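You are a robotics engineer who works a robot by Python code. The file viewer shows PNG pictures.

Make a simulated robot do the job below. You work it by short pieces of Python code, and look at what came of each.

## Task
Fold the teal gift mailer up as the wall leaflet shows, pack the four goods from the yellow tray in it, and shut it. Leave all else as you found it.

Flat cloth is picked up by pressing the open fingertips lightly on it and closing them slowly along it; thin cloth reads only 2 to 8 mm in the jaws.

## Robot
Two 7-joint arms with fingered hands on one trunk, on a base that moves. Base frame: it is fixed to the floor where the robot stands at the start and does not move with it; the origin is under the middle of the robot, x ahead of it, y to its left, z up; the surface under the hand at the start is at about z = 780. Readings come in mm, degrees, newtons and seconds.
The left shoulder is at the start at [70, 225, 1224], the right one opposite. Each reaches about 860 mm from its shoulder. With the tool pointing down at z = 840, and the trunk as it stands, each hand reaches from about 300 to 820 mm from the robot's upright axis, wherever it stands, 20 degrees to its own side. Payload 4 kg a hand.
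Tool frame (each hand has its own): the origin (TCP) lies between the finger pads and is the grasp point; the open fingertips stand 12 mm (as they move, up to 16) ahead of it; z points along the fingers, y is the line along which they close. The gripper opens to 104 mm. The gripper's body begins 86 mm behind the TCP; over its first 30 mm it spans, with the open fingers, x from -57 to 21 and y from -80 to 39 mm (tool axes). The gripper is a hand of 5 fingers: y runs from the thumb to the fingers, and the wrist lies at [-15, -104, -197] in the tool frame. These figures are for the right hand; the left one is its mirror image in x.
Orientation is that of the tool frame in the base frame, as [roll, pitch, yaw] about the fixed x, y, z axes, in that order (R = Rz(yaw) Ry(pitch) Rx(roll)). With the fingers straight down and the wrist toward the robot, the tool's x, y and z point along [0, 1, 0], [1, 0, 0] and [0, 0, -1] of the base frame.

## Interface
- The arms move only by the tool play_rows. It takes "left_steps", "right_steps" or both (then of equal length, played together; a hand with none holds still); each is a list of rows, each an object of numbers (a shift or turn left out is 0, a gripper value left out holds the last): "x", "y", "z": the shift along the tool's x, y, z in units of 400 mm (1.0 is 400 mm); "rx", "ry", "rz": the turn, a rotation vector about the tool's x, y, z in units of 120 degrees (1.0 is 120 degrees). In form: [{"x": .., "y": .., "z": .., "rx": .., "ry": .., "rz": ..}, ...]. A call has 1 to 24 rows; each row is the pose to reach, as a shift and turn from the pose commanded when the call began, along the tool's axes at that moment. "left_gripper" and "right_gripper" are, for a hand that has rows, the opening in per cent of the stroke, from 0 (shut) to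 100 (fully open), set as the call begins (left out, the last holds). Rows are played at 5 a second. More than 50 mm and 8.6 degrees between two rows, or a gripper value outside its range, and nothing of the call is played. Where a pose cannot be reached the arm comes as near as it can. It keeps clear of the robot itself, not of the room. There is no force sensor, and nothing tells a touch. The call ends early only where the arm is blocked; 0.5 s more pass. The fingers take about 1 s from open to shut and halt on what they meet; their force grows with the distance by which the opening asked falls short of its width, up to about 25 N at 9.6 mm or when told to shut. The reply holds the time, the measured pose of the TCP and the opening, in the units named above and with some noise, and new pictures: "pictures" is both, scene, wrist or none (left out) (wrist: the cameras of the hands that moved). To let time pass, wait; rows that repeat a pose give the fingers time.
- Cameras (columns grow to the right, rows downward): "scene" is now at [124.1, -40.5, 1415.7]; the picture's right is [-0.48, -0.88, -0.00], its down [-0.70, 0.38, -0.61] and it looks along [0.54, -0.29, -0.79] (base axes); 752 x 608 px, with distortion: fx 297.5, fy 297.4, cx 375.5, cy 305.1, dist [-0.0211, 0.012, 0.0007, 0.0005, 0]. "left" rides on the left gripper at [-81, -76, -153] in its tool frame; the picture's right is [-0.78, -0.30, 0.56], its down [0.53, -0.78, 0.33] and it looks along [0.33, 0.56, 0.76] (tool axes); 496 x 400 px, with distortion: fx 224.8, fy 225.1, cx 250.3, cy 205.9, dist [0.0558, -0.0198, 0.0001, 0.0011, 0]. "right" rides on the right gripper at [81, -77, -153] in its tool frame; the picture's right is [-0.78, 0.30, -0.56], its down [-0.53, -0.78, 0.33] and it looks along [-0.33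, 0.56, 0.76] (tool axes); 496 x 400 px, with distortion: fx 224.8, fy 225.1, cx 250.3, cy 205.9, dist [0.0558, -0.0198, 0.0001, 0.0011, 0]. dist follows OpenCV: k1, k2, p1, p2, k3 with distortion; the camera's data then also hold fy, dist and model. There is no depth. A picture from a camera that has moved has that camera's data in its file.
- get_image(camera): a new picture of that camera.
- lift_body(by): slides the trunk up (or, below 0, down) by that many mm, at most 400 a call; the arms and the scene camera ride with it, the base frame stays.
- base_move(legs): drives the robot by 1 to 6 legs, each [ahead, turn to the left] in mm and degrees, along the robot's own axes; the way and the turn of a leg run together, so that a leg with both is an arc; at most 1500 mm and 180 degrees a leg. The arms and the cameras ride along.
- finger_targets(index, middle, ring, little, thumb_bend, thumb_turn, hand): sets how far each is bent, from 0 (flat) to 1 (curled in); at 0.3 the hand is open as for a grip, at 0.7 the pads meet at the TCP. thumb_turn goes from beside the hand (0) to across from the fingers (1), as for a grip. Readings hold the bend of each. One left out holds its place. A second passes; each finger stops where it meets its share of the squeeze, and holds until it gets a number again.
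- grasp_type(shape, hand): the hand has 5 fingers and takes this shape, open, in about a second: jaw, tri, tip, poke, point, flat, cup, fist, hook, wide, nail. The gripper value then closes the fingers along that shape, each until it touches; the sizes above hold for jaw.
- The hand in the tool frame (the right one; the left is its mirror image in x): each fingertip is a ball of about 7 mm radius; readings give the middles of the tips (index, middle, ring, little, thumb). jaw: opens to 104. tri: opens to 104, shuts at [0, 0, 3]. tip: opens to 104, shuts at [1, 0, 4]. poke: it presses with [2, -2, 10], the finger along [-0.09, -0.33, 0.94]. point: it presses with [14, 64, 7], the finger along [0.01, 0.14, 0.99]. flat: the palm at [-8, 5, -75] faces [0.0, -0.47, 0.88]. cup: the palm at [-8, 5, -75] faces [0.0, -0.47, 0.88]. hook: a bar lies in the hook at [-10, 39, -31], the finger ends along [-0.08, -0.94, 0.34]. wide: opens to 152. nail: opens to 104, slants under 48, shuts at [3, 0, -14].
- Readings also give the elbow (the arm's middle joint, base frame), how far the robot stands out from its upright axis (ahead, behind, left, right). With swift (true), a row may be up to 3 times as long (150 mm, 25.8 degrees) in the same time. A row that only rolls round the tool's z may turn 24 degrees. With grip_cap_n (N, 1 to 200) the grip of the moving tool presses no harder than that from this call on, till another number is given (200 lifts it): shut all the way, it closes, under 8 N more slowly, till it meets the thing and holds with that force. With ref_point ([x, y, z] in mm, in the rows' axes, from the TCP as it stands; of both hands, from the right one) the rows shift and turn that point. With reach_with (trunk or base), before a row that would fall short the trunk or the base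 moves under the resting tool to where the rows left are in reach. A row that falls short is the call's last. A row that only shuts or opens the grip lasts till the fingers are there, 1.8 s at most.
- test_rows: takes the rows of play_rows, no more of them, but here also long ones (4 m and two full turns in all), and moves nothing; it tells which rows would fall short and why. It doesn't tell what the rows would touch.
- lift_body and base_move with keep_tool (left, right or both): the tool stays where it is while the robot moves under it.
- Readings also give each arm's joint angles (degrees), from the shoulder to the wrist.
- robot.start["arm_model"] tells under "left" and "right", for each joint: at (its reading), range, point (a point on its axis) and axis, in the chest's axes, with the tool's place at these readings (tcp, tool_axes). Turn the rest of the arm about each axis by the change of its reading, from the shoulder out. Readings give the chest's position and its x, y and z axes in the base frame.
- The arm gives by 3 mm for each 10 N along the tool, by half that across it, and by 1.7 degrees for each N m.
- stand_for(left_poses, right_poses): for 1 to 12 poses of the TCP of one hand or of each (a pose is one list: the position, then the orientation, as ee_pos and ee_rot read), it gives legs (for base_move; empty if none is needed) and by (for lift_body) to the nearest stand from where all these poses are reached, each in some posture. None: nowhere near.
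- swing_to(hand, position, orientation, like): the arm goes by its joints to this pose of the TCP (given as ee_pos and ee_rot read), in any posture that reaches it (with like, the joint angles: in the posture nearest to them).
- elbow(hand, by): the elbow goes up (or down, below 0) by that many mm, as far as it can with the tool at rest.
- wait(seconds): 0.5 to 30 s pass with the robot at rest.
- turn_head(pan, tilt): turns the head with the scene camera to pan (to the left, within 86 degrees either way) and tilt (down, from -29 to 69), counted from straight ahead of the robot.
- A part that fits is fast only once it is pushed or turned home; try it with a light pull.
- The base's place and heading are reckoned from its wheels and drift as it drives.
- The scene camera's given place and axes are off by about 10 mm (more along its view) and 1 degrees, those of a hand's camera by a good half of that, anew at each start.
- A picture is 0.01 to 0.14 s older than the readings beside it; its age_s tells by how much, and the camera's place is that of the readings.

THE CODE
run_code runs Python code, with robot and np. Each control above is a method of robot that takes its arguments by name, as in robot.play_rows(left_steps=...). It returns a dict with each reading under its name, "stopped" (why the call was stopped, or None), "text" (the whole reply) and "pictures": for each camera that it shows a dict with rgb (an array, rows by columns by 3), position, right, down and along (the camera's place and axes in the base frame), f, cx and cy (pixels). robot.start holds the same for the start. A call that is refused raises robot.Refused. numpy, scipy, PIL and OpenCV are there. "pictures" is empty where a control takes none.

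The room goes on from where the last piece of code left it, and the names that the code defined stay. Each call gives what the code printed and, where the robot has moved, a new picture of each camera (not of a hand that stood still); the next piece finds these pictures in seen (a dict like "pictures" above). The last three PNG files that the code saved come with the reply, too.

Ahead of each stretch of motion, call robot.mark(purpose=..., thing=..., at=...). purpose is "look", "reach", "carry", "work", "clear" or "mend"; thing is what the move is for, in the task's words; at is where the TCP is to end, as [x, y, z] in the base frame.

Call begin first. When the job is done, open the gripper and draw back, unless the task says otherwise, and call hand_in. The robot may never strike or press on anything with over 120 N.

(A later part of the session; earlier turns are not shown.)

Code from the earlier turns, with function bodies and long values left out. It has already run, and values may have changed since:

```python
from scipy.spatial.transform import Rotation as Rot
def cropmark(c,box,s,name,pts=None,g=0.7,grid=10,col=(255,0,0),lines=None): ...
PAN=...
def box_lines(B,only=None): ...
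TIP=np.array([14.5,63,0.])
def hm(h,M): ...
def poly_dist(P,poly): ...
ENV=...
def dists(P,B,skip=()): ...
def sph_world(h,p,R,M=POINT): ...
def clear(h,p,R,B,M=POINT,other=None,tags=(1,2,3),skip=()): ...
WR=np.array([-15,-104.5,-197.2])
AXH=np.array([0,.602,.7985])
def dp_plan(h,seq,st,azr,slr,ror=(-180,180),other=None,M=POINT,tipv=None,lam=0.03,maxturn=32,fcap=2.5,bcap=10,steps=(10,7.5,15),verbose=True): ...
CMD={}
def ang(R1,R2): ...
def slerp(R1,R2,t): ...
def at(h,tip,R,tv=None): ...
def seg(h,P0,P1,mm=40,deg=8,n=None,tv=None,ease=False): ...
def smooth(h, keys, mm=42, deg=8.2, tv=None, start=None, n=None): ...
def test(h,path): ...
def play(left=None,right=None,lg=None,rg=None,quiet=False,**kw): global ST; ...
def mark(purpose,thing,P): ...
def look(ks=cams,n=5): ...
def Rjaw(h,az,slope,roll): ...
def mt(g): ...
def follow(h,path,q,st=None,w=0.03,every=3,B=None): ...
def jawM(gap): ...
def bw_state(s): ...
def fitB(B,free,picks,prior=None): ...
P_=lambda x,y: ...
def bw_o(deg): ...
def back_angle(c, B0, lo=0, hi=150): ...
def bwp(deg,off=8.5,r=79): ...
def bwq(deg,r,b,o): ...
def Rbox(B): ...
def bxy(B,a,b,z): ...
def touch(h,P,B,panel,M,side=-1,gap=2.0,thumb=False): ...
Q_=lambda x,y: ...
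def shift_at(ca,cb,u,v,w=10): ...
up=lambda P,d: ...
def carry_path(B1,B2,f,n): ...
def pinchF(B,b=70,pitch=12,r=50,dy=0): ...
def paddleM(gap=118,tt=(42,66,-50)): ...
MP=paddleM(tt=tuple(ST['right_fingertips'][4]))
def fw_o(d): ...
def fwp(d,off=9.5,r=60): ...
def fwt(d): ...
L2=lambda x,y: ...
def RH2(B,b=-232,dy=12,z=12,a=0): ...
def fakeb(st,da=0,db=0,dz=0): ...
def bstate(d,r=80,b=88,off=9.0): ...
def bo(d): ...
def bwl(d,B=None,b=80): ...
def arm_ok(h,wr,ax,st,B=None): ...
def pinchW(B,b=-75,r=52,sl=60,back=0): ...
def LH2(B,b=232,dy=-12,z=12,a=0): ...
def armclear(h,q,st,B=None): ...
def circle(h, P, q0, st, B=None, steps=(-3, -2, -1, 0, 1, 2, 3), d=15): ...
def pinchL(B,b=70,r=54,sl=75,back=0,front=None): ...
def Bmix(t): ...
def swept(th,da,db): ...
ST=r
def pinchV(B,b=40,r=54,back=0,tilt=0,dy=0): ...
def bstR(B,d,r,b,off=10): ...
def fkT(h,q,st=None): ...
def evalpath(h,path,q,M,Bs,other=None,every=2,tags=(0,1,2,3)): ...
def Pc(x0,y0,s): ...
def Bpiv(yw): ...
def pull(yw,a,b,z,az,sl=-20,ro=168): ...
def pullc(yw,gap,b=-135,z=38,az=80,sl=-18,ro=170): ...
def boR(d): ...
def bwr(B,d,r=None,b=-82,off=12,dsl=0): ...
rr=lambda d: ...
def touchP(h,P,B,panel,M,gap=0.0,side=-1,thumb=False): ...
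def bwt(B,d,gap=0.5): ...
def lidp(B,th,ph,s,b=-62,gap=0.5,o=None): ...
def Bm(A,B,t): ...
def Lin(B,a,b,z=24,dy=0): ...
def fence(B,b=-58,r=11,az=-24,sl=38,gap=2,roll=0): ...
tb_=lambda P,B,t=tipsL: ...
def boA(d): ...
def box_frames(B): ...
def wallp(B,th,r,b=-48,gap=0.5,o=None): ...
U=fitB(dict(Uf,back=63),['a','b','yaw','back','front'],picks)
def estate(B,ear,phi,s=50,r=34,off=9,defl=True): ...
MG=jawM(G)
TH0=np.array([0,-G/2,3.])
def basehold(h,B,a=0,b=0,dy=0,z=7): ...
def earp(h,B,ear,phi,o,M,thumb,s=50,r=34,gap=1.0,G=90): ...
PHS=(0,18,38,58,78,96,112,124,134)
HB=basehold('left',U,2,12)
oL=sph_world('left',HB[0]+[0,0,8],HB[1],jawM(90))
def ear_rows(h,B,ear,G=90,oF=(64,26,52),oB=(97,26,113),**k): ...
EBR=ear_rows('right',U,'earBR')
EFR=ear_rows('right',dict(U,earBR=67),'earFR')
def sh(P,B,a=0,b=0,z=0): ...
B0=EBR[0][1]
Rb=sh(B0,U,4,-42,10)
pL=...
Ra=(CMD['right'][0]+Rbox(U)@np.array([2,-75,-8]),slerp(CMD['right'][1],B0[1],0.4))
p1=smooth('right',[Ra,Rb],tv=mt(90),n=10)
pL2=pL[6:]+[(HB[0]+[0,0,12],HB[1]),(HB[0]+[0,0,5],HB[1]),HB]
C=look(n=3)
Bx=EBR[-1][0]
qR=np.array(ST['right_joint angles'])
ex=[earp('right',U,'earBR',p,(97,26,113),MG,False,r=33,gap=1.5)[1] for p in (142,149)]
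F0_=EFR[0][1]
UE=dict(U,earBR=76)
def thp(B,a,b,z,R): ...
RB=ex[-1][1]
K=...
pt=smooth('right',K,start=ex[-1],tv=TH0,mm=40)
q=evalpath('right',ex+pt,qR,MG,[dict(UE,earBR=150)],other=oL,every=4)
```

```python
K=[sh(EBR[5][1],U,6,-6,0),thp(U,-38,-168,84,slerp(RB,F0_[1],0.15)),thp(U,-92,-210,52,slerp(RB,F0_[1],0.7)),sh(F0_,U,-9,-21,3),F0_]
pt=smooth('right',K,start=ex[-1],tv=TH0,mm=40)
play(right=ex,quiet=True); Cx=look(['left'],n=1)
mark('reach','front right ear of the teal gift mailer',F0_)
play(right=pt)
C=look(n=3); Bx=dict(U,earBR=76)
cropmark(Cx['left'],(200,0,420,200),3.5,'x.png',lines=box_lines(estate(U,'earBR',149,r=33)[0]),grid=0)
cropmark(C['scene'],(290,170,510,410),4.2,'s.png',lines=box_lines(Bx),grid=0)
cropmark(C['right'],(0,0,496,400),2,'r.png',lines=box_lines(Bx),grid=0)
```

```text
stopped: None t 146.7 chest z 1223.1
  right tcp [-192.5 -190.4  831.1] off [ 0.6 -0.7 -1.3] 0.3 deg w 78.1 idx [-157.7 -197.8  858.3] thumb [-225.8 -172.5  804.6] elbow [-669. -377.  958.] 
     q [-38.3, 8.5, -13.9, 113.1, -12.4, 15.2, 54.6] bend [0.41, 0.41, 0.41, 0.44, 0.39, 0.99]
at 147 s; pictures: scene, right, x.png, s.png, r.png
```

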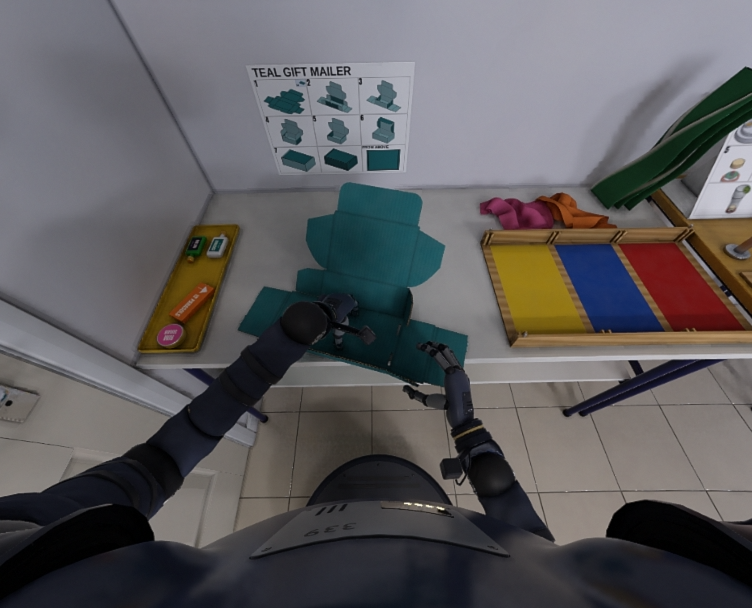

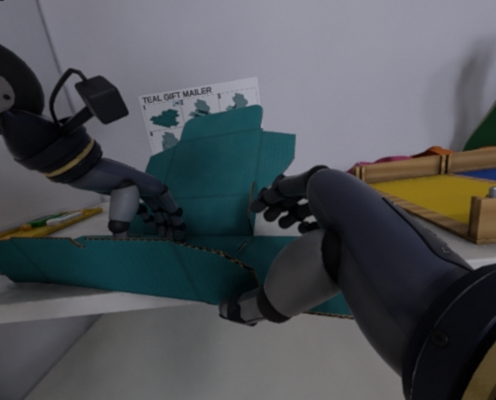

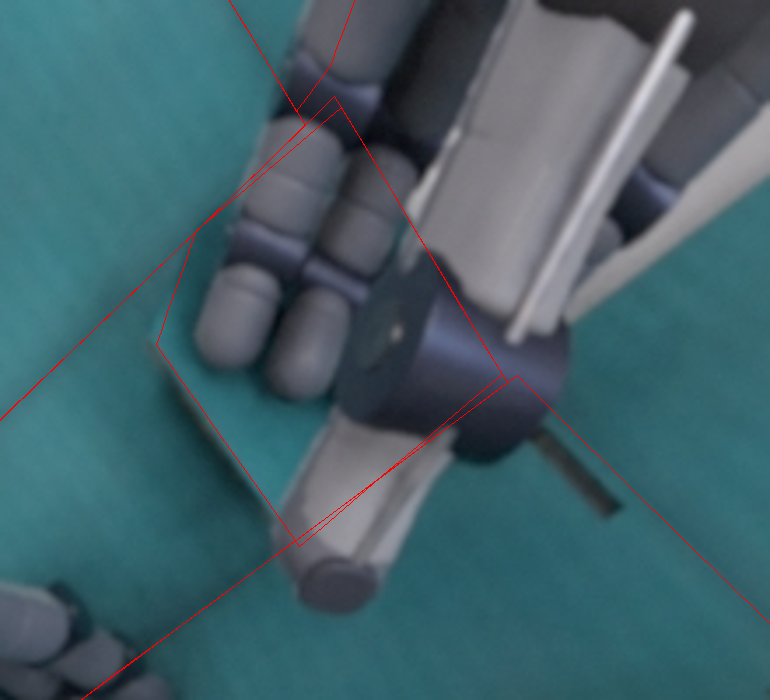

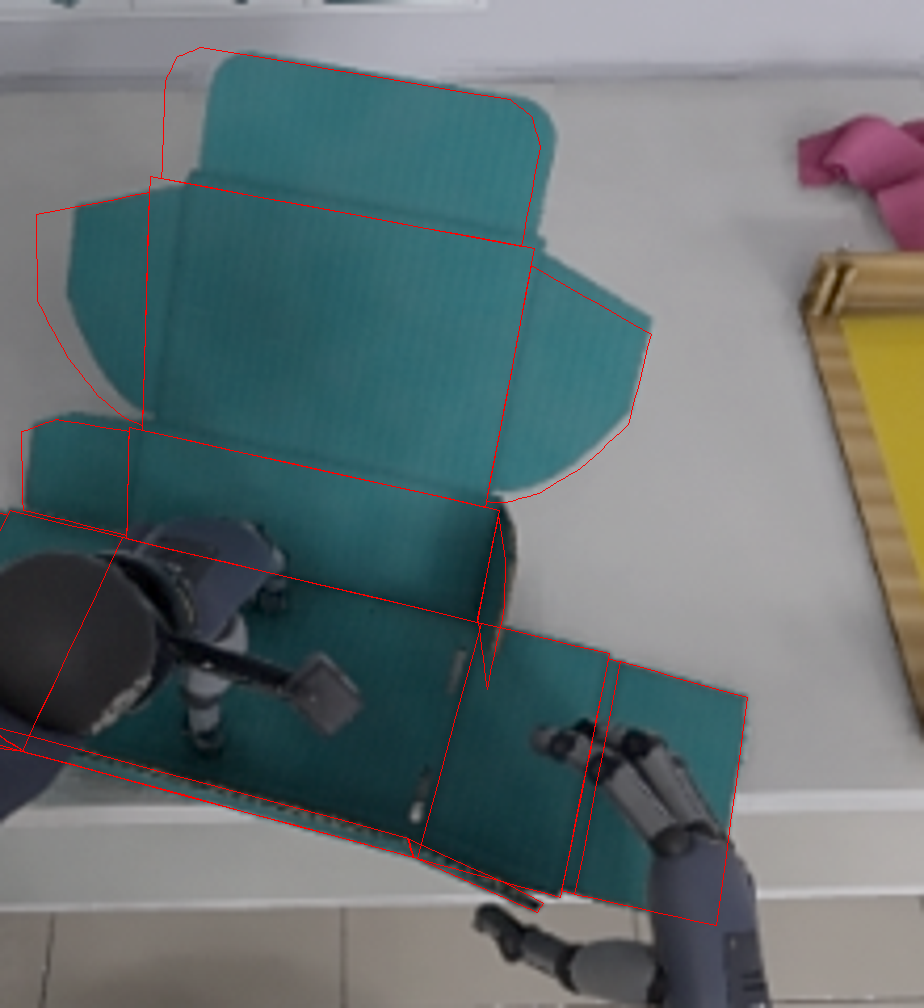

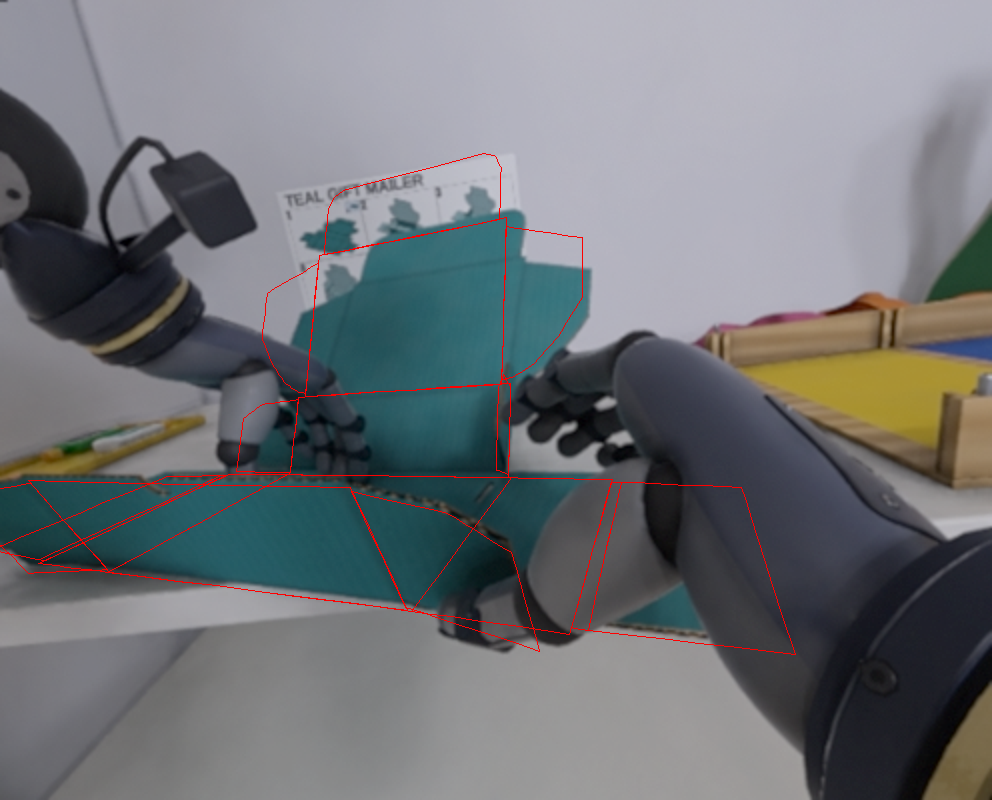

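```python
S4=Pc(290,170,4.2)
ba=back_angle(C['scene'],U,35,70); print(ba); U['back']=float(ba[0])
cropmark(C['scene'],(385,275,435,345),10,'s.png',lines=box_lines(dict(U,earBR=74)),grid=0)
cropmark(C['right'],(220,160,290,250),8,'r.png',lines=box_lines(dict(U,earBR=74)),grid=0)
PH2=(0,25,50,75,100,122,142,158,171)
UF=dict(U,earBR=150)
par=dp_plan('right',[estate(UF,'earFR',p,s=52,r=np.interp(p,[0,100,171],[34,32,28]),off=10) for p in PH2],ST,(35,125),(15,67.5),(15,121),other=oL,M=MG,tipv=TH0,steps=(7.5,7.5,15))
```

```text
(np.float64(47.0), np.float64(1.25))
cost 0.3
   [72.5 22.5 45. ] finger 2.5 body 19.5 arm 72 sw 50 [-215. -181.  810.]
   [72.5 22.5 45. ] finger 10.5 body 27.5 arm 72 sw 50 [-190. -188.  814.]
   [72.5 22.5 45. ] finger 16.1 body 36.0 arm 67 sw 30 [-169. -183.  818.]
   [72.5 22.5 45. ] finger 18.5 body 36.4 arm 54 sw 20 [-151. -170.  821.]
   [72.5 22.5 45. ] finger 17.5 body 33.1 arm 49 sw 20 [-142. -150.  824.]
   [72.5 22.5 45. ] finger 13.9 body 28.3 arm 50 sw 20 [-143. -129.  825.]
   [72.5 22.5 45. ] finger 9.1 body 23.4 arm 54 sw 30 [-149. -110.  823.]
   [72.5 22.5 45. ] finger 4.4 body 21.4 arm 57 sw 30 [-158.  -97.  818.]
   [80.  22.5 45. ] finger 2.5 body 11.5 arm 41 sw 20 [-166.  -89.  812.]
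at 147 s; pictures: s.png, r.png
```

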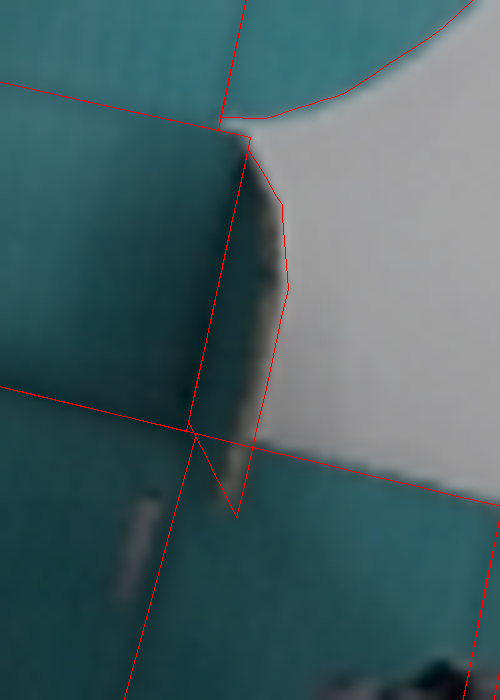

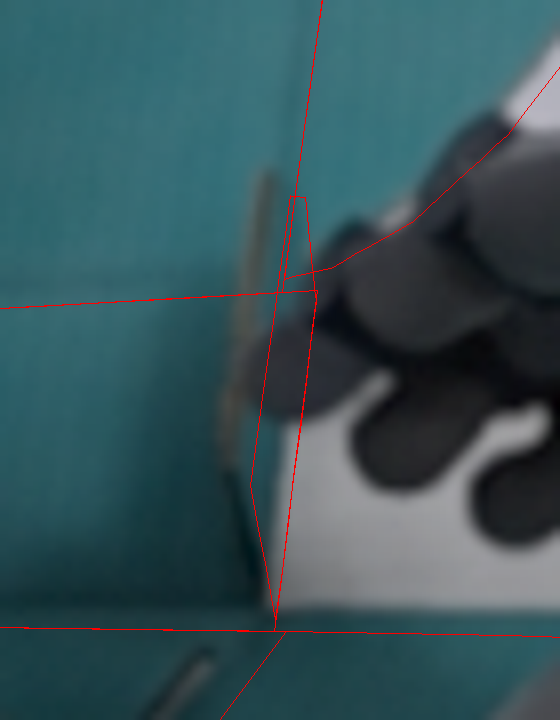

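```python
U['earBR']=77
C=look()
cropmark(C['scene'],(200,170,560,470),3.0,'s.png',lines=box_lines(U),grid=0)
cropmark(C['right'],(0,0,496,400),2.0,'r.png',lines=box_lines(U),grid=0)
cropmark(C['left'],(0,0,496,400),2.0,'l.png',lines=box_lines(U),grid=0)
print(ST['text'])
```

```text
time_s: 146.7
left_ee_pos: [466.8, -288.3, 794.8]
left_ee_rot: [178.9, 0.2, 50.1]
left_grip_width: 74.7
left_shape: wide
left_bend: [0.41, 0.41, 0.4, 0.41, 0.42, 0.99]
left_fingertips: [[-5.9, 45.0, 4.5], [11.2, 45.4, 4.4], [27.7, 46.5, 0.5], [42.1, 47.1, -13.9], [-0.1, -45.4, 3.6]]
left_joint angles: [14.4, 21.4, -41.2, 109.9, 7.8, -72.1, 30.5]
left_elbow: [280.7, 75.7, 924.7]
right_ee_pos: [298.8, -379.4, 831.1]
right_ee_rot: [128.2, -44.9, 85.4]
right_grip_width: 78.1
right_shape: jaw
right_bend: [0.41, 0.41, 0.41, 0.44, 0.39, 0.99]
right_fingertips: [[6.6, 44.1, 4.6], [-11.4, 43.9, 4.5], [-28.4, 45.7, -0.1], [-42.2, 42.7, -13.1], [0.6, -46.0, 3.0]]
right_joint angles: [-38.3, 8.5, -13.9, 113.1, -12.4, 15.2, 54.6]
right_elbow: [-212.8, -369.1, 957.9]
right joints allow a turn about the tool's z of: [40.0, -240.0]
trunk travel left (down, up): [-718.0, 222.0]
robot x, y, heading: [1.6, -165.1, -23.4]
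stands out: [549.0, 270.0, 408.0, 329.0]
chest position: [-0.5, -167.2, 1223.1]
chest axes: [[0.9188, -0.3948, 0.0014], [0.3948, 0.9188, 0.0002], [-0.0014, 0.0004, 1.0]]
head pan, tilt: [0.0, 56.0]
at 147 s; pictures: s.png, r.png, l.png
```

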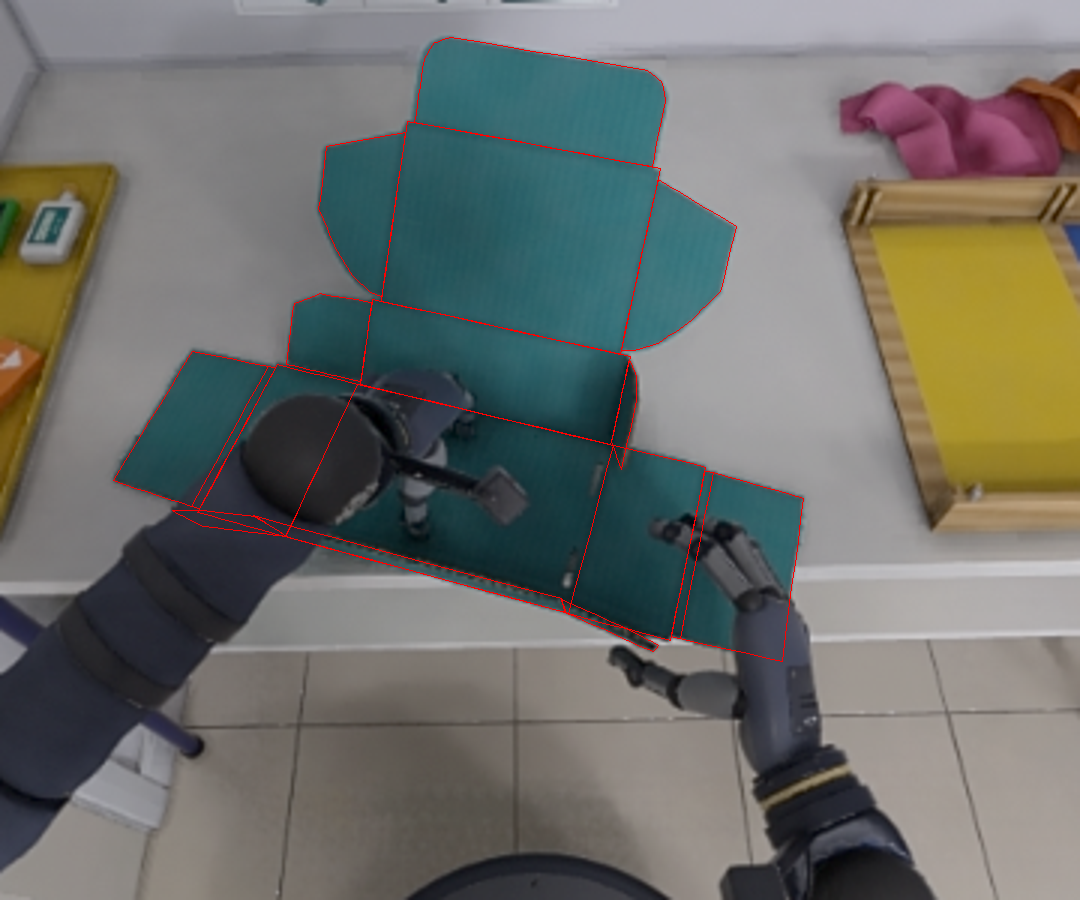

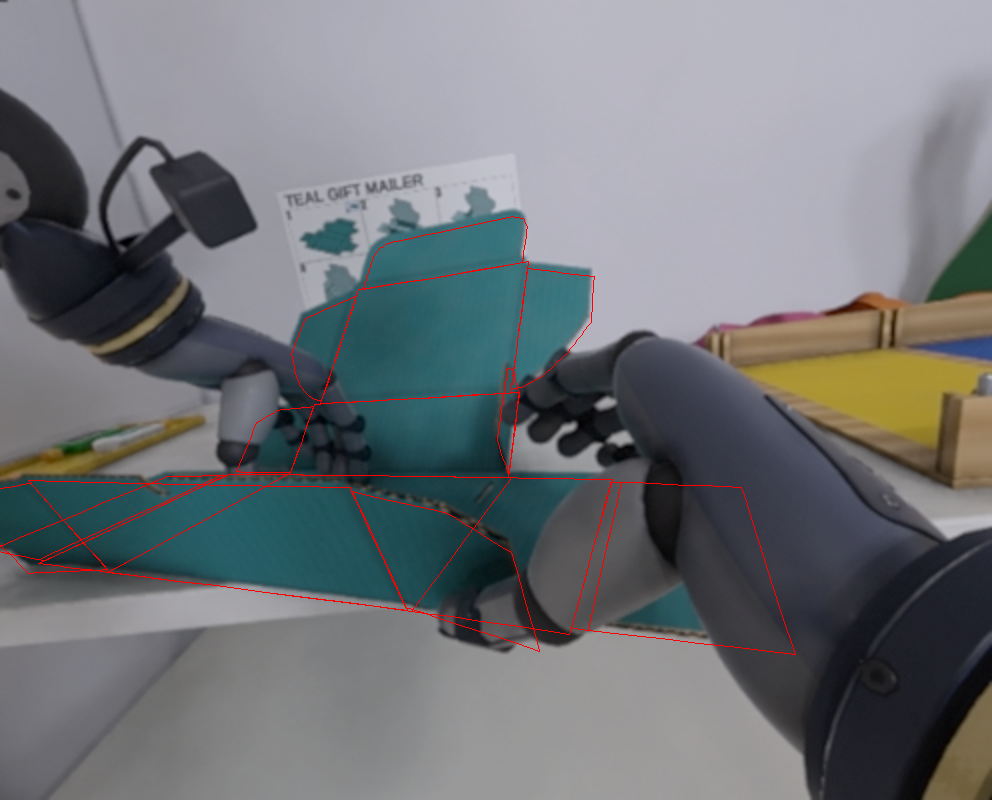

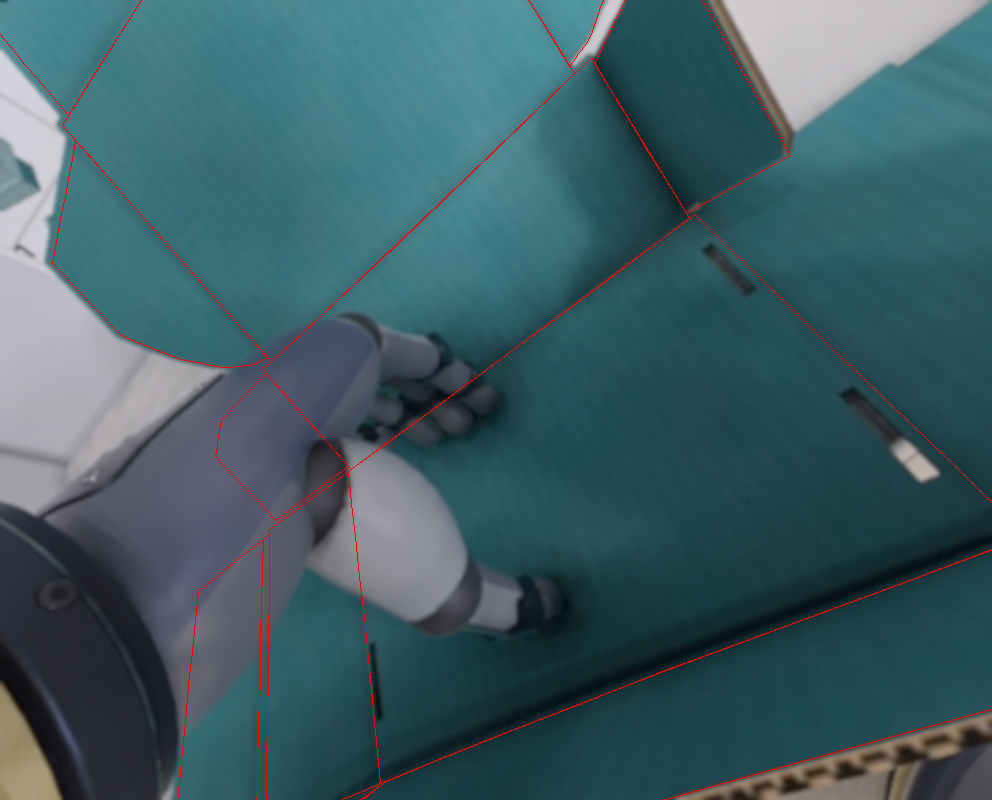

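```python
print(PHS)
def deepF(h,B,ear,phimax=171,s=52,G=90):
    out=[]
    ph=[p for p in [5,15,28,41,54,67,80,93,106,119,131,142,152,160,166] if p<phimax-2]+[phimax]
    for p in ph:
        o=(np.interp(p,[0,40,140,171],[64,68,90,97]),np.interp(p,[0,140],[26,22.5]),np.interp(p,[0,140],[52,45]))
        r=np.interp(p,[0,90,171],[34,34,28])
        out.append(earp(h,B,ear,p,o,MG,True,s=s,r=r,gap=np.interp(p,[0,10,90],[4,0.5,1.5]),G=G))
    return ph,out
ph,DF=deepF('right',U,'earFR')
OL=sph_world('left',*CMD['left'],MG)
for p,(Bx,P) in zip(ph,DF):
    print(p,'front %.0f'%Bx['front'],P[0].round(),clear('right',*P,Bx,MG,other=OL,tags=(0,1,2,3),skip=('earFR',)),clear('right',*P,Bx,MG,tags=(1,2,3))[:1])
path=[P for _,P in DF]
print([round(np.linalg.norm(a[0]-b[0])) for a,b in zip([CMD['right']]+path,path)],[round(ang(a[1],b[1]),1) for a,b in zip([CMD['right']]+path,path)])
q=np.array(ST['right_joint angles']); follow('right',path,q)
print(test('right',path))
```

```text
(0, 18, 38, 58, 78, 96, 112, 124, 134)
5 front 78 [-178. -200.  837.] [(26.3, 'outR', 0), (35.9, 'rimR', 0), (39.5, 'inR', 1)] [(12.5, 'earFR', 1)]
15 front 81 [-166. -203.  840.] [(26.0, 'outR', 0), (33.0, 'rimR', 1), (35.2, 'inR', 1)] [(13.3, 'earFR', 1)]
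28 front 81 [-155. -203.  842.] [(27.8, 'outR', 0), (32.2, 'rimR', 1), (34.8, 'inR', 1)] [(15.5, 'earFR', 1)]
41 front 80 [-144. -200.  845.] [(29.7, 'outR', 0), (35.1, 'rimR', 1), (37.7, 'earBR', 0)] [(17.1, 'earFR', 1)]
54 front 80 [-133. -194.  847.] [(25.9, 'earBR', 0), (31.7, 'outR', 0), (35.2, 'table', 0)] [(18.0, 'earFR', 1)]
67 front 79 [-123. -186.  849.] [(14.3, 'earBR', 0), (33.4, 'outR', 0), (35.2, 'table', 0)] [(18.3, 'earFR', 1)]
80 front 78 [-115. -175.  852.] [(2.9, 'earBR', 0), (35.4, 'outR', 0), (37.0, 'table', 0)] [(10.8, 'earBR', 1)]
93 front 76 [-110. -163.  854.] [(-1.7, 'earBR', 0), (37.4, 'outR', 0), (37.7, 'base', 0)] [(-1.2, 'earBR', 1)]
106 front 73 [-108. -149.  855.] [(-6.7, 'earBR', 0), (36.3, 'inR', 2), (38.4, 'base', 0)] [(-1.9, 'earBR', 1)]
119 front 70 [-109. -135.  856.] [(-2.3, 'earBR', 1), (33.4, 'inR', 2), (35.8, 'front', 1)] [(-2.3, 'earBR', 1)]
131 front 68 [-112. -122.  855.] [(3.2, 'earBR', 1), (28.3, 'inR', 2), (32.3, 'front', 1)] [(3.2, 'earBR', 1)]
142 front 65 [-116. -111.  854.] [(8.6, 'earBR', 1), (23.6, 'inR', 2), (27.4, 'front', 1)] [(8.6, 'earBR', 1)]
152 front 64 [-121. -101.  851.] [(12.2, 'earBR', 1), (19.9, 'inR', 2), (21.6, 'front', 1)] [(7.6, 'earFR', 1)]
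160 front 62 [-125.  -94.  848.] [(14.5, 'earBR', 1), (16.2, 'front', 1), (16.2, 'other', 0)] [(5.7, 'earFR', 1)]
166 front 62 [-129.  -89.  845.] [(11.8, 'front', 1), (12.8, 'other', 0), (14.0, 'inR', 2)] [(4.2, 'earFR', 1)]
171 front 61 [-132.  -86.  843.] [(7.9, 'front', 1), (11.2, 'other', 0), (11.7, 'inR', 2)] [(2.9, 'earFR', 1)]
[19, 13, 12, 12, 13, 13, 13, 14, 14, 14, 13, 12, 11, 9, 6, 5] [np.float64(0.7), np.float64(1.3), np.float64(1.7), np.float64(1.8), np.float64(3.2), np.float64(3.2), np.float64(3.2), np.float64(3.2), np.float64(3.2), np.float64(3.2), np.float64(2.9), np.float64(2.6), np.float64(2.3), np.float64(1.8), np.float64(1.4), np.float64(1.1)]
   0 [-36.  11. -14. 113. -11.  13.  56.] err 0.0 elbow [-659. -390.  948.] (12, 'torso')
   3 [-28.  17. -16. 111.  -8.  12.  59.] err 0.0 elbow [-614. -425.  933.] (39, 'torso')
   6 [-16.  25. -25. 106.  -6.  13.  64.] err 0.0 elbow [-549. -466.  927.] (57, 'torso')
   9 [ -6.  29. -35. 101.  -6.  15.  67.] err 0.0 elbow [-497. -482.  928.] (64, 'torso')
   12 [  1.  29. -43.  98.  -6.  19.  69.] err 0.0 elbow [-465. -486.  930.] (60, 'table')
   15 [  4.  30. -48.  95.  -6.  21.  70.] err 0.0 elbow [-451. -487.  932.] (53, 'table')
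every row is in reach
at 147 s; pictures: scene
```

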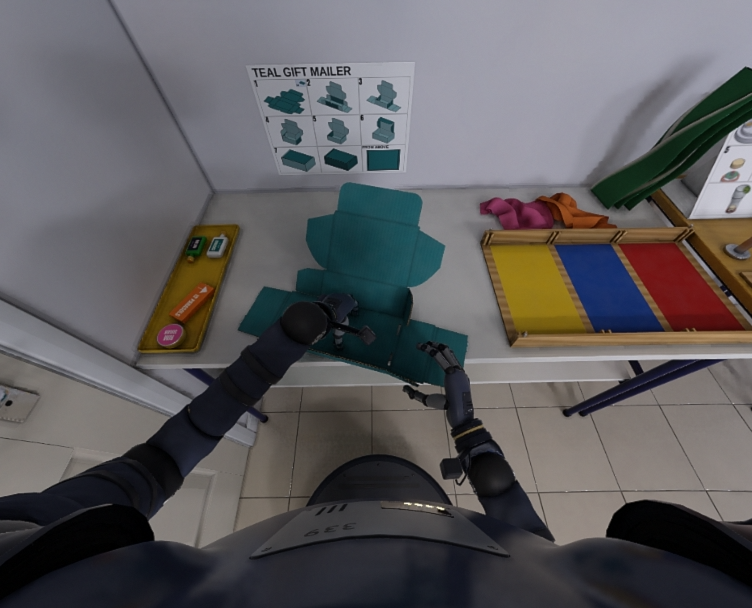

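```python
keys=[P for _,P in DF]
path=smooth('right',keys,mm=17,deg=6)
print(len(path))
mark('work','front right ear of the mailer',keys[-1])
play(right=path)
C=look()
Bx=DF[-1][0]
cropmark(C['scene'],(200,220,500,440),3.4,'s.png',lines=box_lines(Bx),grid=0)
cropmark(C['right'],(0,0,496,400),2.0,'r.png',lines=box_lines(Bx),grid=0)
cropmark(C['left'],(0,0,496,400),2.0,'l.png',lines=box_lines(Bx),grid=0)
```

```text
12
stopped: None t 149.8 chest z 1223.9
  right tcp [-132.7  -86.8  843.1] off [-0.4 -0.9  0. ] 0.2 deg w 79.6 idx [-103.5  -73.6  874.5] thumb [-165.8  -90.1  812.6] elbow [-456. -483.  928.] 
     q [2.4, 28.8, -45.1, 95.5, -12.9, 21.7, 75.2] bend [0.41, 0.41, 0.41, 0.42, 0.38, 0.98]
at 150 s; pictures: scene, right, s.png, r.png, l.png
```

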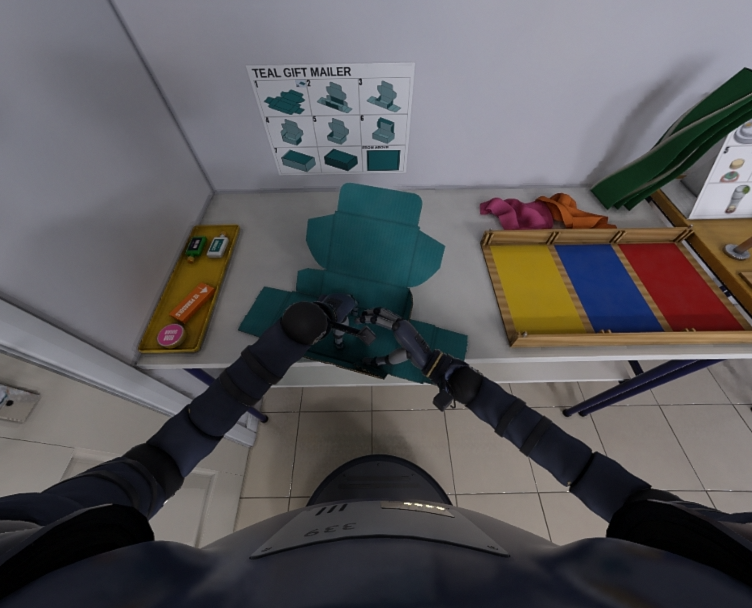

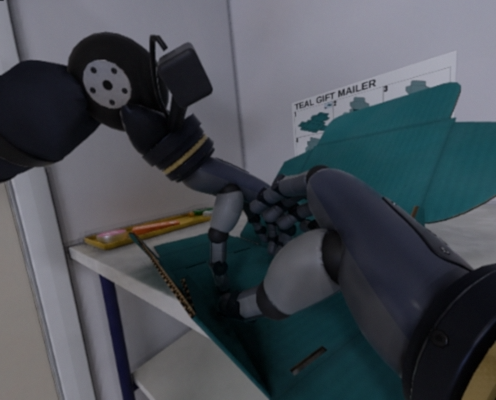

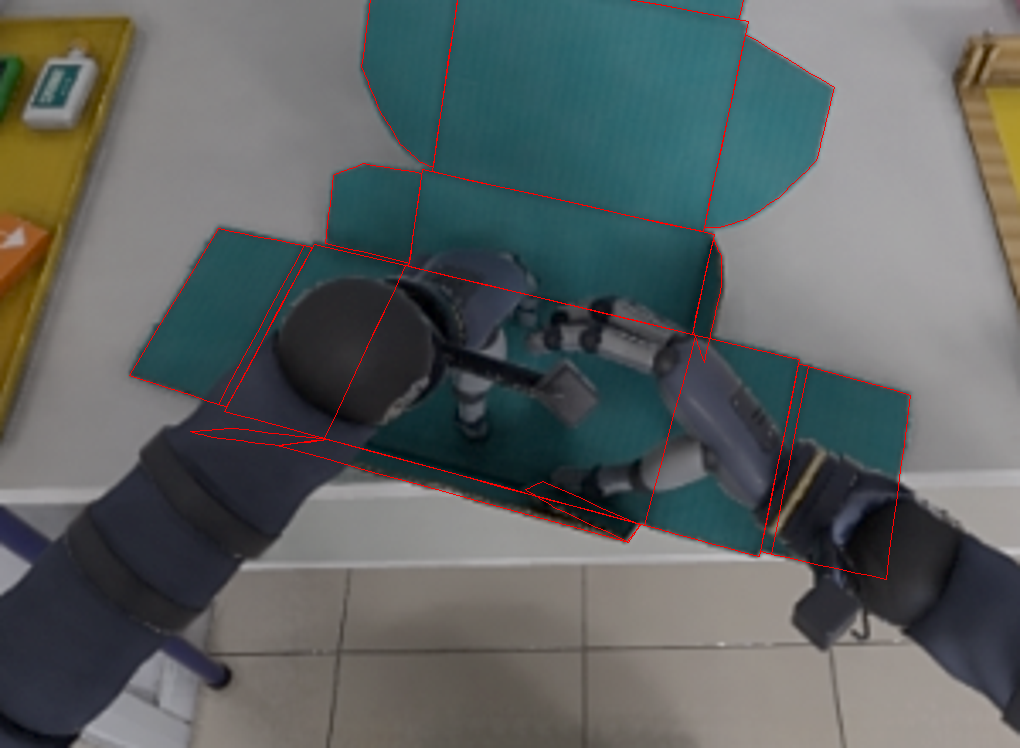

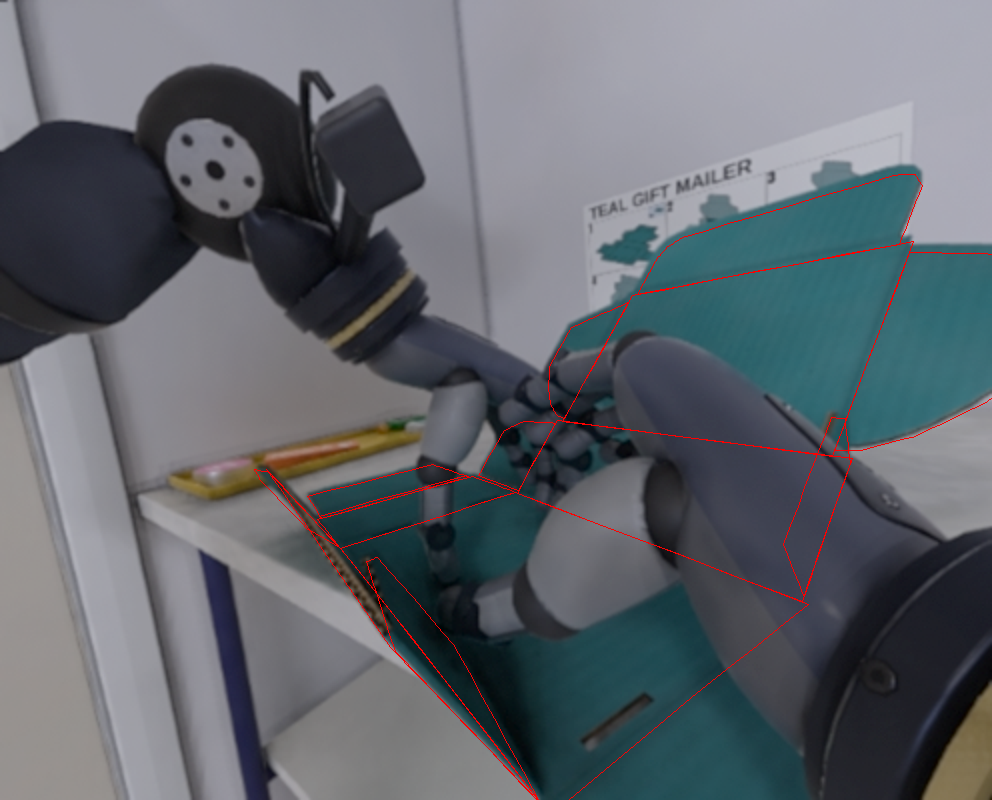

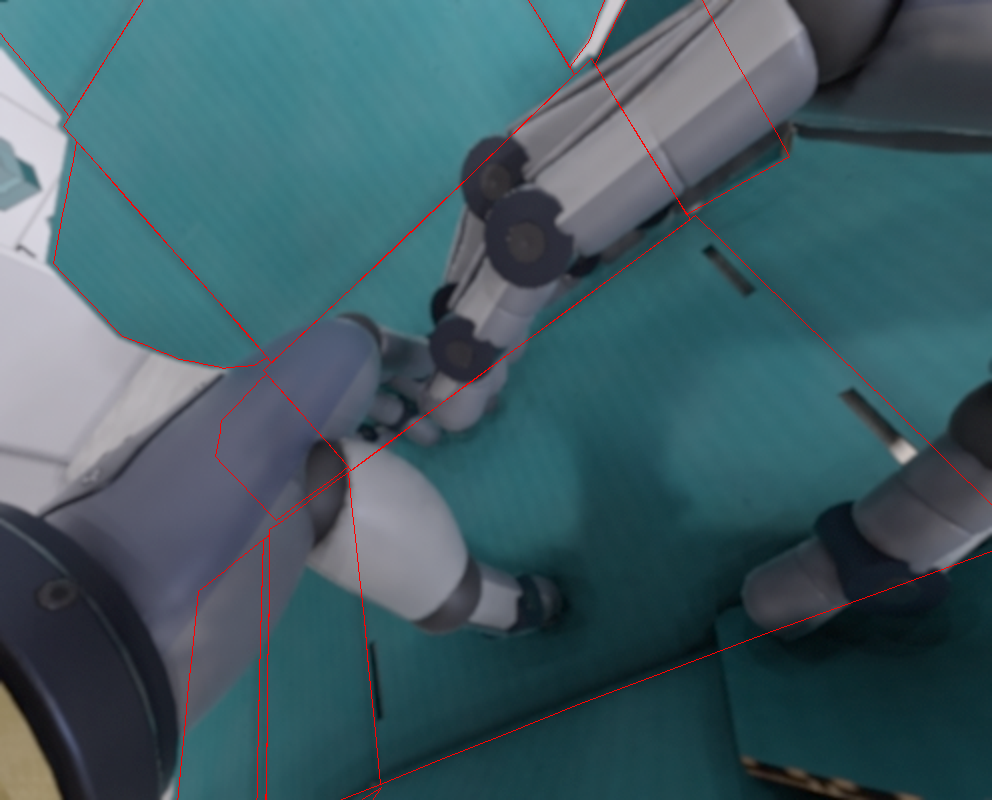

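```python
print(MG.round().astype(int).tolist()); print(ENV); print(WR,AXH,TIP,TH0)
```

```text
[[12, 30, -78, 10, 1], [12, 33, -72, 10, 1], [11, 35, -65, 10, 1], [11, 38, -59, 10, 1], [10, 41, -53, 10, 1], [10, 43, -47, 10, 1], [9, 46, -40, 10, 1], [9, 49, -34, 10, 1], [9, 49, -34, 10, 1], [8, 49, -28, 9, 1], [8, 49, -22, 9, 1], [8, 49, -15, 8, 1], [7, 49, -9, 8, 1], [7, 49, -9, 8, 0], [6, 47, -2, 7, 0], [6, 45, 4, 7, 0], [-10, 33, -80, 10, 1], [-10, 36, -74, 10, 1], [-10, 40, -68, 10, 1], [-10, 43, -63, 10, 1], [-10, 46, -57, 10, 1], [-10, 50, -51, 10, 1], [-10, 53, -46, 10, 1], [-10, 56, -40, 10, 1], [-10, 60, -34, 10, 1], [-10, 60, -34, 10, 1], [-10, 58, -27, 9, 1], [-10, 57, -20, 9, 1], [-11, 55, -13, 8, 1], [-11, 54, -6, 8, 1], [-11, 54, -6, 8, 0], [-11, 50, -1, 7, 0], [-11, 45, 4, 7, 0], [-29, 28, -81, 10, 1], [-29, 31, -75, 10, 1], [-29, 35, -70, 10, 1], [-29, 38, -64, 10, 1], [-29, 42, -58, 10, 1], [-29, 45, -53, 10, 1], [-29, 48, -47, 10, 1], [-29, 52, -42, 10, 1], [-29, 55, -36, 10, 1], [-29, 55, -36, 10, 1], [-29, 54, -30, 9, 1], [-28, 54, -23, 9, 1], [-28, 53, -16, 8, 1], [-28, 52, -10, 8, 1], [-28, 52, -10, 8, 0], [-28, 48, -5, 7, 0], [-28, 45, 0, 7, 0], [-48, 18, -84, 10, 1], [-48, 22, -78, 10, 1], [-47, 26, -73, 10, 1], [-47, 29, -67, 10, 1], [-47, 33, -62, 10, 1], [-47, 37, -56, 10, 1], [-46, 40, -51, 10, 1], [-46, 44, -45, 10, 1], [-46, 44, -45, 10, 1], [-45, 46, -39, 9, 1], [-45, 47, -32, 8, 1], [-44, 48, -26, 8, 1], [-44, 48, -26, 8, 0], [-44, 47, -20, 7, 0], [-43, 46, -14, 7, 0], [0, -33, -97, 17, 2], [0, -35, -89, 16, 2], [0, -38, -81, 16, 2], [0, -40, -74, 15, 2], [0, -42, -66, 14, 2], [0, -45, -58, 13, 2], [0, -47, -50, 12, 2], [0, -47, -50, 11, 1], [0, -48, -43, 11, 1], [0, -48, -36, 11, 1], [0, -49, -30, 10, 1], [0, -50, -23, 10, 1], [0, -51, -16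, 10, 1], [0, -51, -16, 9, 0], [0, -49, -10, 8, 0], [0, -47, -3, 8, 0], [0, -45, 3, 8, 0], [6, 21, -80, 17, 2], [5, 12, -86, 17, 2], [5, 4, -91, 18, 2], [4, -5, -97, 18, 2], [4, -14, -103, 19, 2], [3, -23, -109, 19, 2], [3, -31, -114, 20, 2], [2, -40, -120, 20, 2], [-16, 22, -82, 16, 2], [-16, 13, -87, 17, 2], [-16, 4, -93, 17, 2], [-16, -5, -98, 18, 2], [-15, -13, -104, 18, 2], [-15, -22, -109, 19, 2], [-15, -31, -115, 19, 2], [-15, -40, -120, 20, 2], [-42, 15, -80, 15, 2], [-41, 7, -86, 16, 2], [-39, -1, -91, 16, 2], [-38, -9, -97, 17, 2], [-36, -16, -103, 18, 2], [-35, -24, -109, 19, 2], [-33, -32, -114, 19, 2], [-32, -40, -120, 20, 2], [-15, -52, -128, 33, 2], [-15, -71, -153, 40, 2], [-15, -71, -153, 40, 2], [-15, -88, -175, 45, 2], [-15, -104, -197, 50, 2], [85, -84, -162, 24, 3], [85, -84, -163, 24, 3], [75, -84, -165, 12, 3], [67, -83, -165, 12, 3], [59, -83, -164, 12, 3], [51, -82, -164, 12, 3], [44, -82, -163, 12, 3], [36, -81, -163, 12, 3], [28, -81, -162, 12, 3], [20, -80, -162, 12, 3]]
{'table': ((-153, -2000, 755), (490, 450, 778.3)), 'wall': ((-2000, 445, 0), (600, 900, 2500)), 'bwall': ((484, -2000, 0), (900, 900, 2500)), 'tray': ((-122, 305, 700), (300, 450, 809.4)), 'handle': ((-430, 388, 995), (-265, 460, 1045)), 'rackF': ((-140, -1200, 700), (-100, -418, 839.4)), 'rackB': ((190, -1200, 700), (230, -418, 839.4)), 'rack0': ((-140, -1200, 700), (230, -418, 793.4))}
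[ -15.  -104.5 -197.2] [0.  0.6 0.8] [14.5 63.   0. ] [  0. -45.   3.]
at 150 s; pictures: none, as the robot has not moved
```

```python
U.update(front=61.0,earFR=87,earBR=77,back=47.0)
def earq(h,B,ear,phi,o,M,thumb,s=52,r=34,gap=1.0,G=90):
    Bx,tp=estate(B,ear,phi,s,r,defl=False); sg=1 if h=='right' else -1
    P=at(h,tp,Rjaw(h,B['yaw']+sg*o[0],o[1],o[2]),np.array([0,-G/2,3.]) if thumb else mt(G))
    return Bx,touch(h,P,Bx,ear,M,gap=gap,thumb=thumb)
def scan(h,B,ear,phi,thumb,other,azs,sls,ros,s=52,r=34,G=90,top=6):
    res=[];M=jawM(G)
    for az in azs:
        for sl in sls:
            for ro in ros:
                try: Bx,P=earq(h,B,ear,phi,(az,sl,ro),M,thumb,s=s,r=r,G=G)
                except ValueError: continue
                c1=clear(h,*P,Bx,M,other=other,tags=(0,1,2,3),skip=(ear,))[0]; c2=clear(h,*P,Bx,M,tags=(1,2,3))[0]
                wr=P[0]+P[1]@hm(h,WR); am,sw=arm_ok(h,wr[None],(P[1]@AXH)[None],ST)
                res.append((min(c1[0],c2[0]+4,am[0]),(az,sl,ro),c1,c2,round(am[0]),sw[0]))
    res.sort(key=lambda x:-x[0])
    for x in res[:top]: print('  ',x)
    return res
for phi,r in ((150,33),(171,30)):
    print('BR',phi); scan('right',U,'earBR',phi,False,OL,range(70,131,10),range(20,61,10),range(70,141,10),r=r)
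HR=basehold('right',U,2,-14); ORh=sph_world('right',*HR,MG)
for phi,r in ((0,44),(90,35),(171,30)):
    print('BL',phi); scan('left',U,'earBL',phi,False,ORh,range(50,121,10),range(10,61,10),range(70,141,10),r=r)
```

```text
BR 150
   (13.7, (70, 30, 140), (17.8, 'other', 0), (9.7, 'earBR', 1), 31, np.float64(80.0))
   (13.0, (80, 30, 140), (19.7, 'other', 0), (9.0, 'earBR', 1), 39, np.float64(80.0))
   (12.3, (90, 40, 140), (12.6, 'other', 0), (8.3, 'earBR', 1), 34, np.float64(80.0))
   (12.3, (90, 50, 120), (15.6, 'other', 0), (8.3, 'earBR', 1), 29, np.float64(80.0))
   (12.3, (90, 60, 120), (13.7, 'other', 0), (8.3, 'earBR', 1), 19, np.float64(80.0))
   (12.1, (90, 40, 130), (13.3, 'other', 0), (8.1, 'earBR', 1), 37, np.float64(80.0))
BR 171
   (8.4, (70, 30, 140), (8.4, 'other', 0), (5.1, 'earBR', 1), 33, np.float64(80.0))
   (7.5, (80, 30, 140), (7.7, 'other', 0), (3.5, 'earBR', 1), 41, np.float64(80.0))
   (6.6, (80, 60, 80), (7.1, 'back', 0), (2.6, 'earBR', 1), 42, np.float64(30.0))
   (6.4, (70, 20, 140), (8.3, 'back', 1), (2.4, 'earBR', 1), 42, np.float64(80.0))
   (6.4, (90, 60, 80), (7.1, 'back', 0), (2.4, 'earBR', 1), 48, np.float64(80.0))
   (6.3, (80, 50, 90), (7.2, 'back', 1), (2.3, 'earBR', 1), 46, np.float64(30.0))
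BL 0
   (8.9, (110, 30, 140), (8.9, 'table', 0), (5.7, 'earBL', 1), 25, np.float64(80.0))
   (8.6, (100, 40, 140), (11.2, 'table', 0), (4.6, 'earBL', 1), 33, np.float64(50.0))
   (8.2, (110, 40, 140), (12.3, 'table', 0), (4.2, 'earBL', 1), 41, np.float64(80.0))
   (7.9, (100, 30, 140), (7.9, 'table', 0), (5.6, 'earBL', 1), 33, np.float64(60.0))
   (7.4, (100, 50, 140), (12.2, 'table', 0), (3.4, 'earBL', 1), 33, np.float64(50.0))
   (7.1, (90, 30, 140), (7.1, 'table', 0), (4.0, 'earBL', 1), 35, np.float64(50.0))
BL 90
   (18.1, (50, 10, 110), (24.0, 'earFL', 2), (14.1, 'earBL', 1), 78, np.float64(30.0))
   (18.1, (80, 10, 110), (25.9, 'outL', 1), (14.1, 'earBL', 1), 44, np.float64(30.0))
   (18.1, (80, 20, 140), (39.4, 'outL', 0), (14.1, 'earBL', 1), 29, np.float64(30.0))
   (18.0, (50, 20, 120), (18.9, 'other', 2), (14.0, 'earBL', 1), 59, np.float64(30.0))
   (18.0, (60, 20, 130), (35.8, 'outL', 0), (14.0, 'earBL', 1), 47, np.float64(30.0))
   (18.0, (60, 30, 140), (41.7, 'back', 0), (14.0, 'earBL', 1), 35, np.float64(40.0))
BL 171
   (9.7, (60, 50, 140), (9.7, 'back', 0), (9.7, 'earBL', 1), 33, np.float64(80.0))
   (9.5, (60, 40, 140), (9.5, 'back', 0), (9.0, 'earBL', 1), 35, np.float64(60.0))
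   (9.3, (50, 50, 140), (9.3, 'back', 0), (10.9, 'earBL', 1), 28, np.float64(80.0))
   (9.3, (50, 60, 140), (9.3, 'back', 0), (11.0, 'earBL', 1), 18, np.float64(80.0))
   (9.1, (50, 40, 140), (9.1, 'back', 0), (10.3, 'earBL', 1), 34, np.float64(70.0))
   (9.1, (70, 30, 140), (9.2, 'other', 0), (5.1, 'earBL', 1), 38, np.float64(40.0))
at 150 s; pictures: none, as the robot has not moved
```

```python
def ear_dp(h,B,ear,seq,thumb,other,azs,sls,ros,R0,R1=None,G=90,lam=0.05,cap=9):
    M=jawM(G); par=[(a,s_,r_) for a in azs for s_ in sls for r_ in ros]; sg=1 if h=='right' else -1
    Gs=np.array([Rjaw(h,B['yaw']+sg*o[0],o[1],o[2]) for o in par]); Q=Rot.from_matrix(Gs).as_quat(); Mh=hm(h,M); tv=hm(h,np.array([0,-G/2,3.]) if thumb else mt(G))
    act=(M[:,4]==0)&((M[:,1]<0)==thumb); cost=[];info=[];poses=[]
    from scipy.spatial import cKDTree
    for phi,s,r,gap in seq:
        Bx,tp=estate(B,ear,phi,s,r,defl=False); Re,te=box_frames(Bx)[ear]
        S=np.einsum('gij,sj->gsi',Gs,Mh[:,:3]-tv)+tp; q=(S[:,act]-te)@Re
        ins=poly_dist(np.c_[q.reshape(-1,3)[:,:2],np.zeros(q.shape[0]*q.shape[1])],PAN[ear][3]).reshape(q.shape[:2])<3
        d=np.where(ins,-q[:,:,2]-Mh[act,3]-1.5,99).min(1); sh_=-Re[:,2][None]*(gap-d)[:,None]; S=S+sh_[:,None]
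        Pp=S.reshape(-1,3); D=dists(Pp,Bx); de=D.pop(ear).reshape(len(par),-1)-Mh[:,3]
        do=np.min(list(D.values()),0)
        if other is not None:
            for rr in np.unique(np.ceil(other[:,3]/3)):
                o=other[np.ceil(other[:,3]/3)==rr]; do=np.minimum(do,cKDTree(o[:,:3]).query(Pp)[0]-o[:,3].max()-4)
        do=(do.reshape(len(par),-1)-Mh[:,3]).min(1); de=de[:,~act].min(1)
        p=tp+sh_-Gs@tv; am,_=arm_ok(h,p+Gs@hm(h,WR),Gs@AXH,ST)
        cost.append(np.maximum(cap-do,0)**2*0.3+np.maximum(4-de,0)**2*0.6+np.maximum(25-am,0)*0.3+(d>90)*1e3); info.append((do,de,am)); poses.append((Bx,p))
    A=np.degrees(2*np.arccos(np.clip(np.abs(Q@Q.T),0,1))); a0=lambda R:np.degrees(2*np.arccos(np.clip(np.abs(Q@Rot.from_matrix(R).as_quat()),0,1)))
    acc=cost[0]+(lam*a0(R0) if R0 is not None else 0); back=[]
    for c in cost[1:]:
        tot=acc[None]+lam*A*(1+A/20); j=tot.argmin(1); back.append(j); acc=tot[np.arange(len(j)),j]+c
    if R1 is not None: acc=acc+lam*a0(R1)
    j=acc.argmin(); print('cost',acc[j].round(1)); idx=[j]
    for b in back[::-1]: j=b[j]; idx.append(j)
    idx=idx[::-1]; out=[]
    for k,j in enumerate(idx):
        print('  ',seq[k],par[j],'other %.1f ear %.1f arm %.0f'%tuple(x[j] for x in info[k]),poses[k][1][j].round()); out.append((poses[k][0],(poses[k][1][j],Gs[j])))
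    return out
seq=[(77,50,35,8),(100,52,35,1),(125,52,34,1),(150,52,32,1),(171,52,30,1)]
for G in (90,60):
    o_=ear_dp('right',U,'earBR',seq,False,OL,range(60,111,10),range(20,71,10),range(50,141,10),CMD['right'][1],HR[1],G=G)
```

```text
cost 8.6
   (77, 50, 35, 8) (110, 60, 120) other 20.5 ear 12.6 arm 36 [ -93. -194.  853.]
   (100, 52, 35, 1) (110, 60, 120) other 10.9 ear 6.8 arm 33 [ -95. -165.  862.]
   (125, 52, 34, 1) (110, 60, 120) other 28.5 ear 7.0 arm 31 [ -87. -139.  860.]
   (150, 52, 32, 1) (110, 60, 120) other 26.9 ear 6.0 arm 33 [ -70. -118.  849.]
   (171, 52, 30, 1) (110, 70, 130) other 8.1 ear 3.5 arm 19 [ -50. -102.  832.]
cost 9.2
   (77, 50, 35, 8) (90, 70, 90) other 34.8 ear 10.2 arm 33 [ -85. -202.  840.]
   (100, 52, 35, 1) (90, 70, 90) other 17.6 ear 4.8 arm 29 [ -87. -172.  850.]
   (125, 52, 34, 1) (90, 70, 90) other 22.7 ear 5.8 arm 27 [ -78. -145.  848.]
   (150, 52, 32, 1) (90, 70, 90) other 17.0 ear 4.9 arm 29 [ -61. -125.  836.]
   (171, 52, 30, 1) (90, 70, 90) other 8.6 ear 1.2 arm 32 [ -46. -117.  822.]
at 150 s; pictures: none, as the robot has not moved
```

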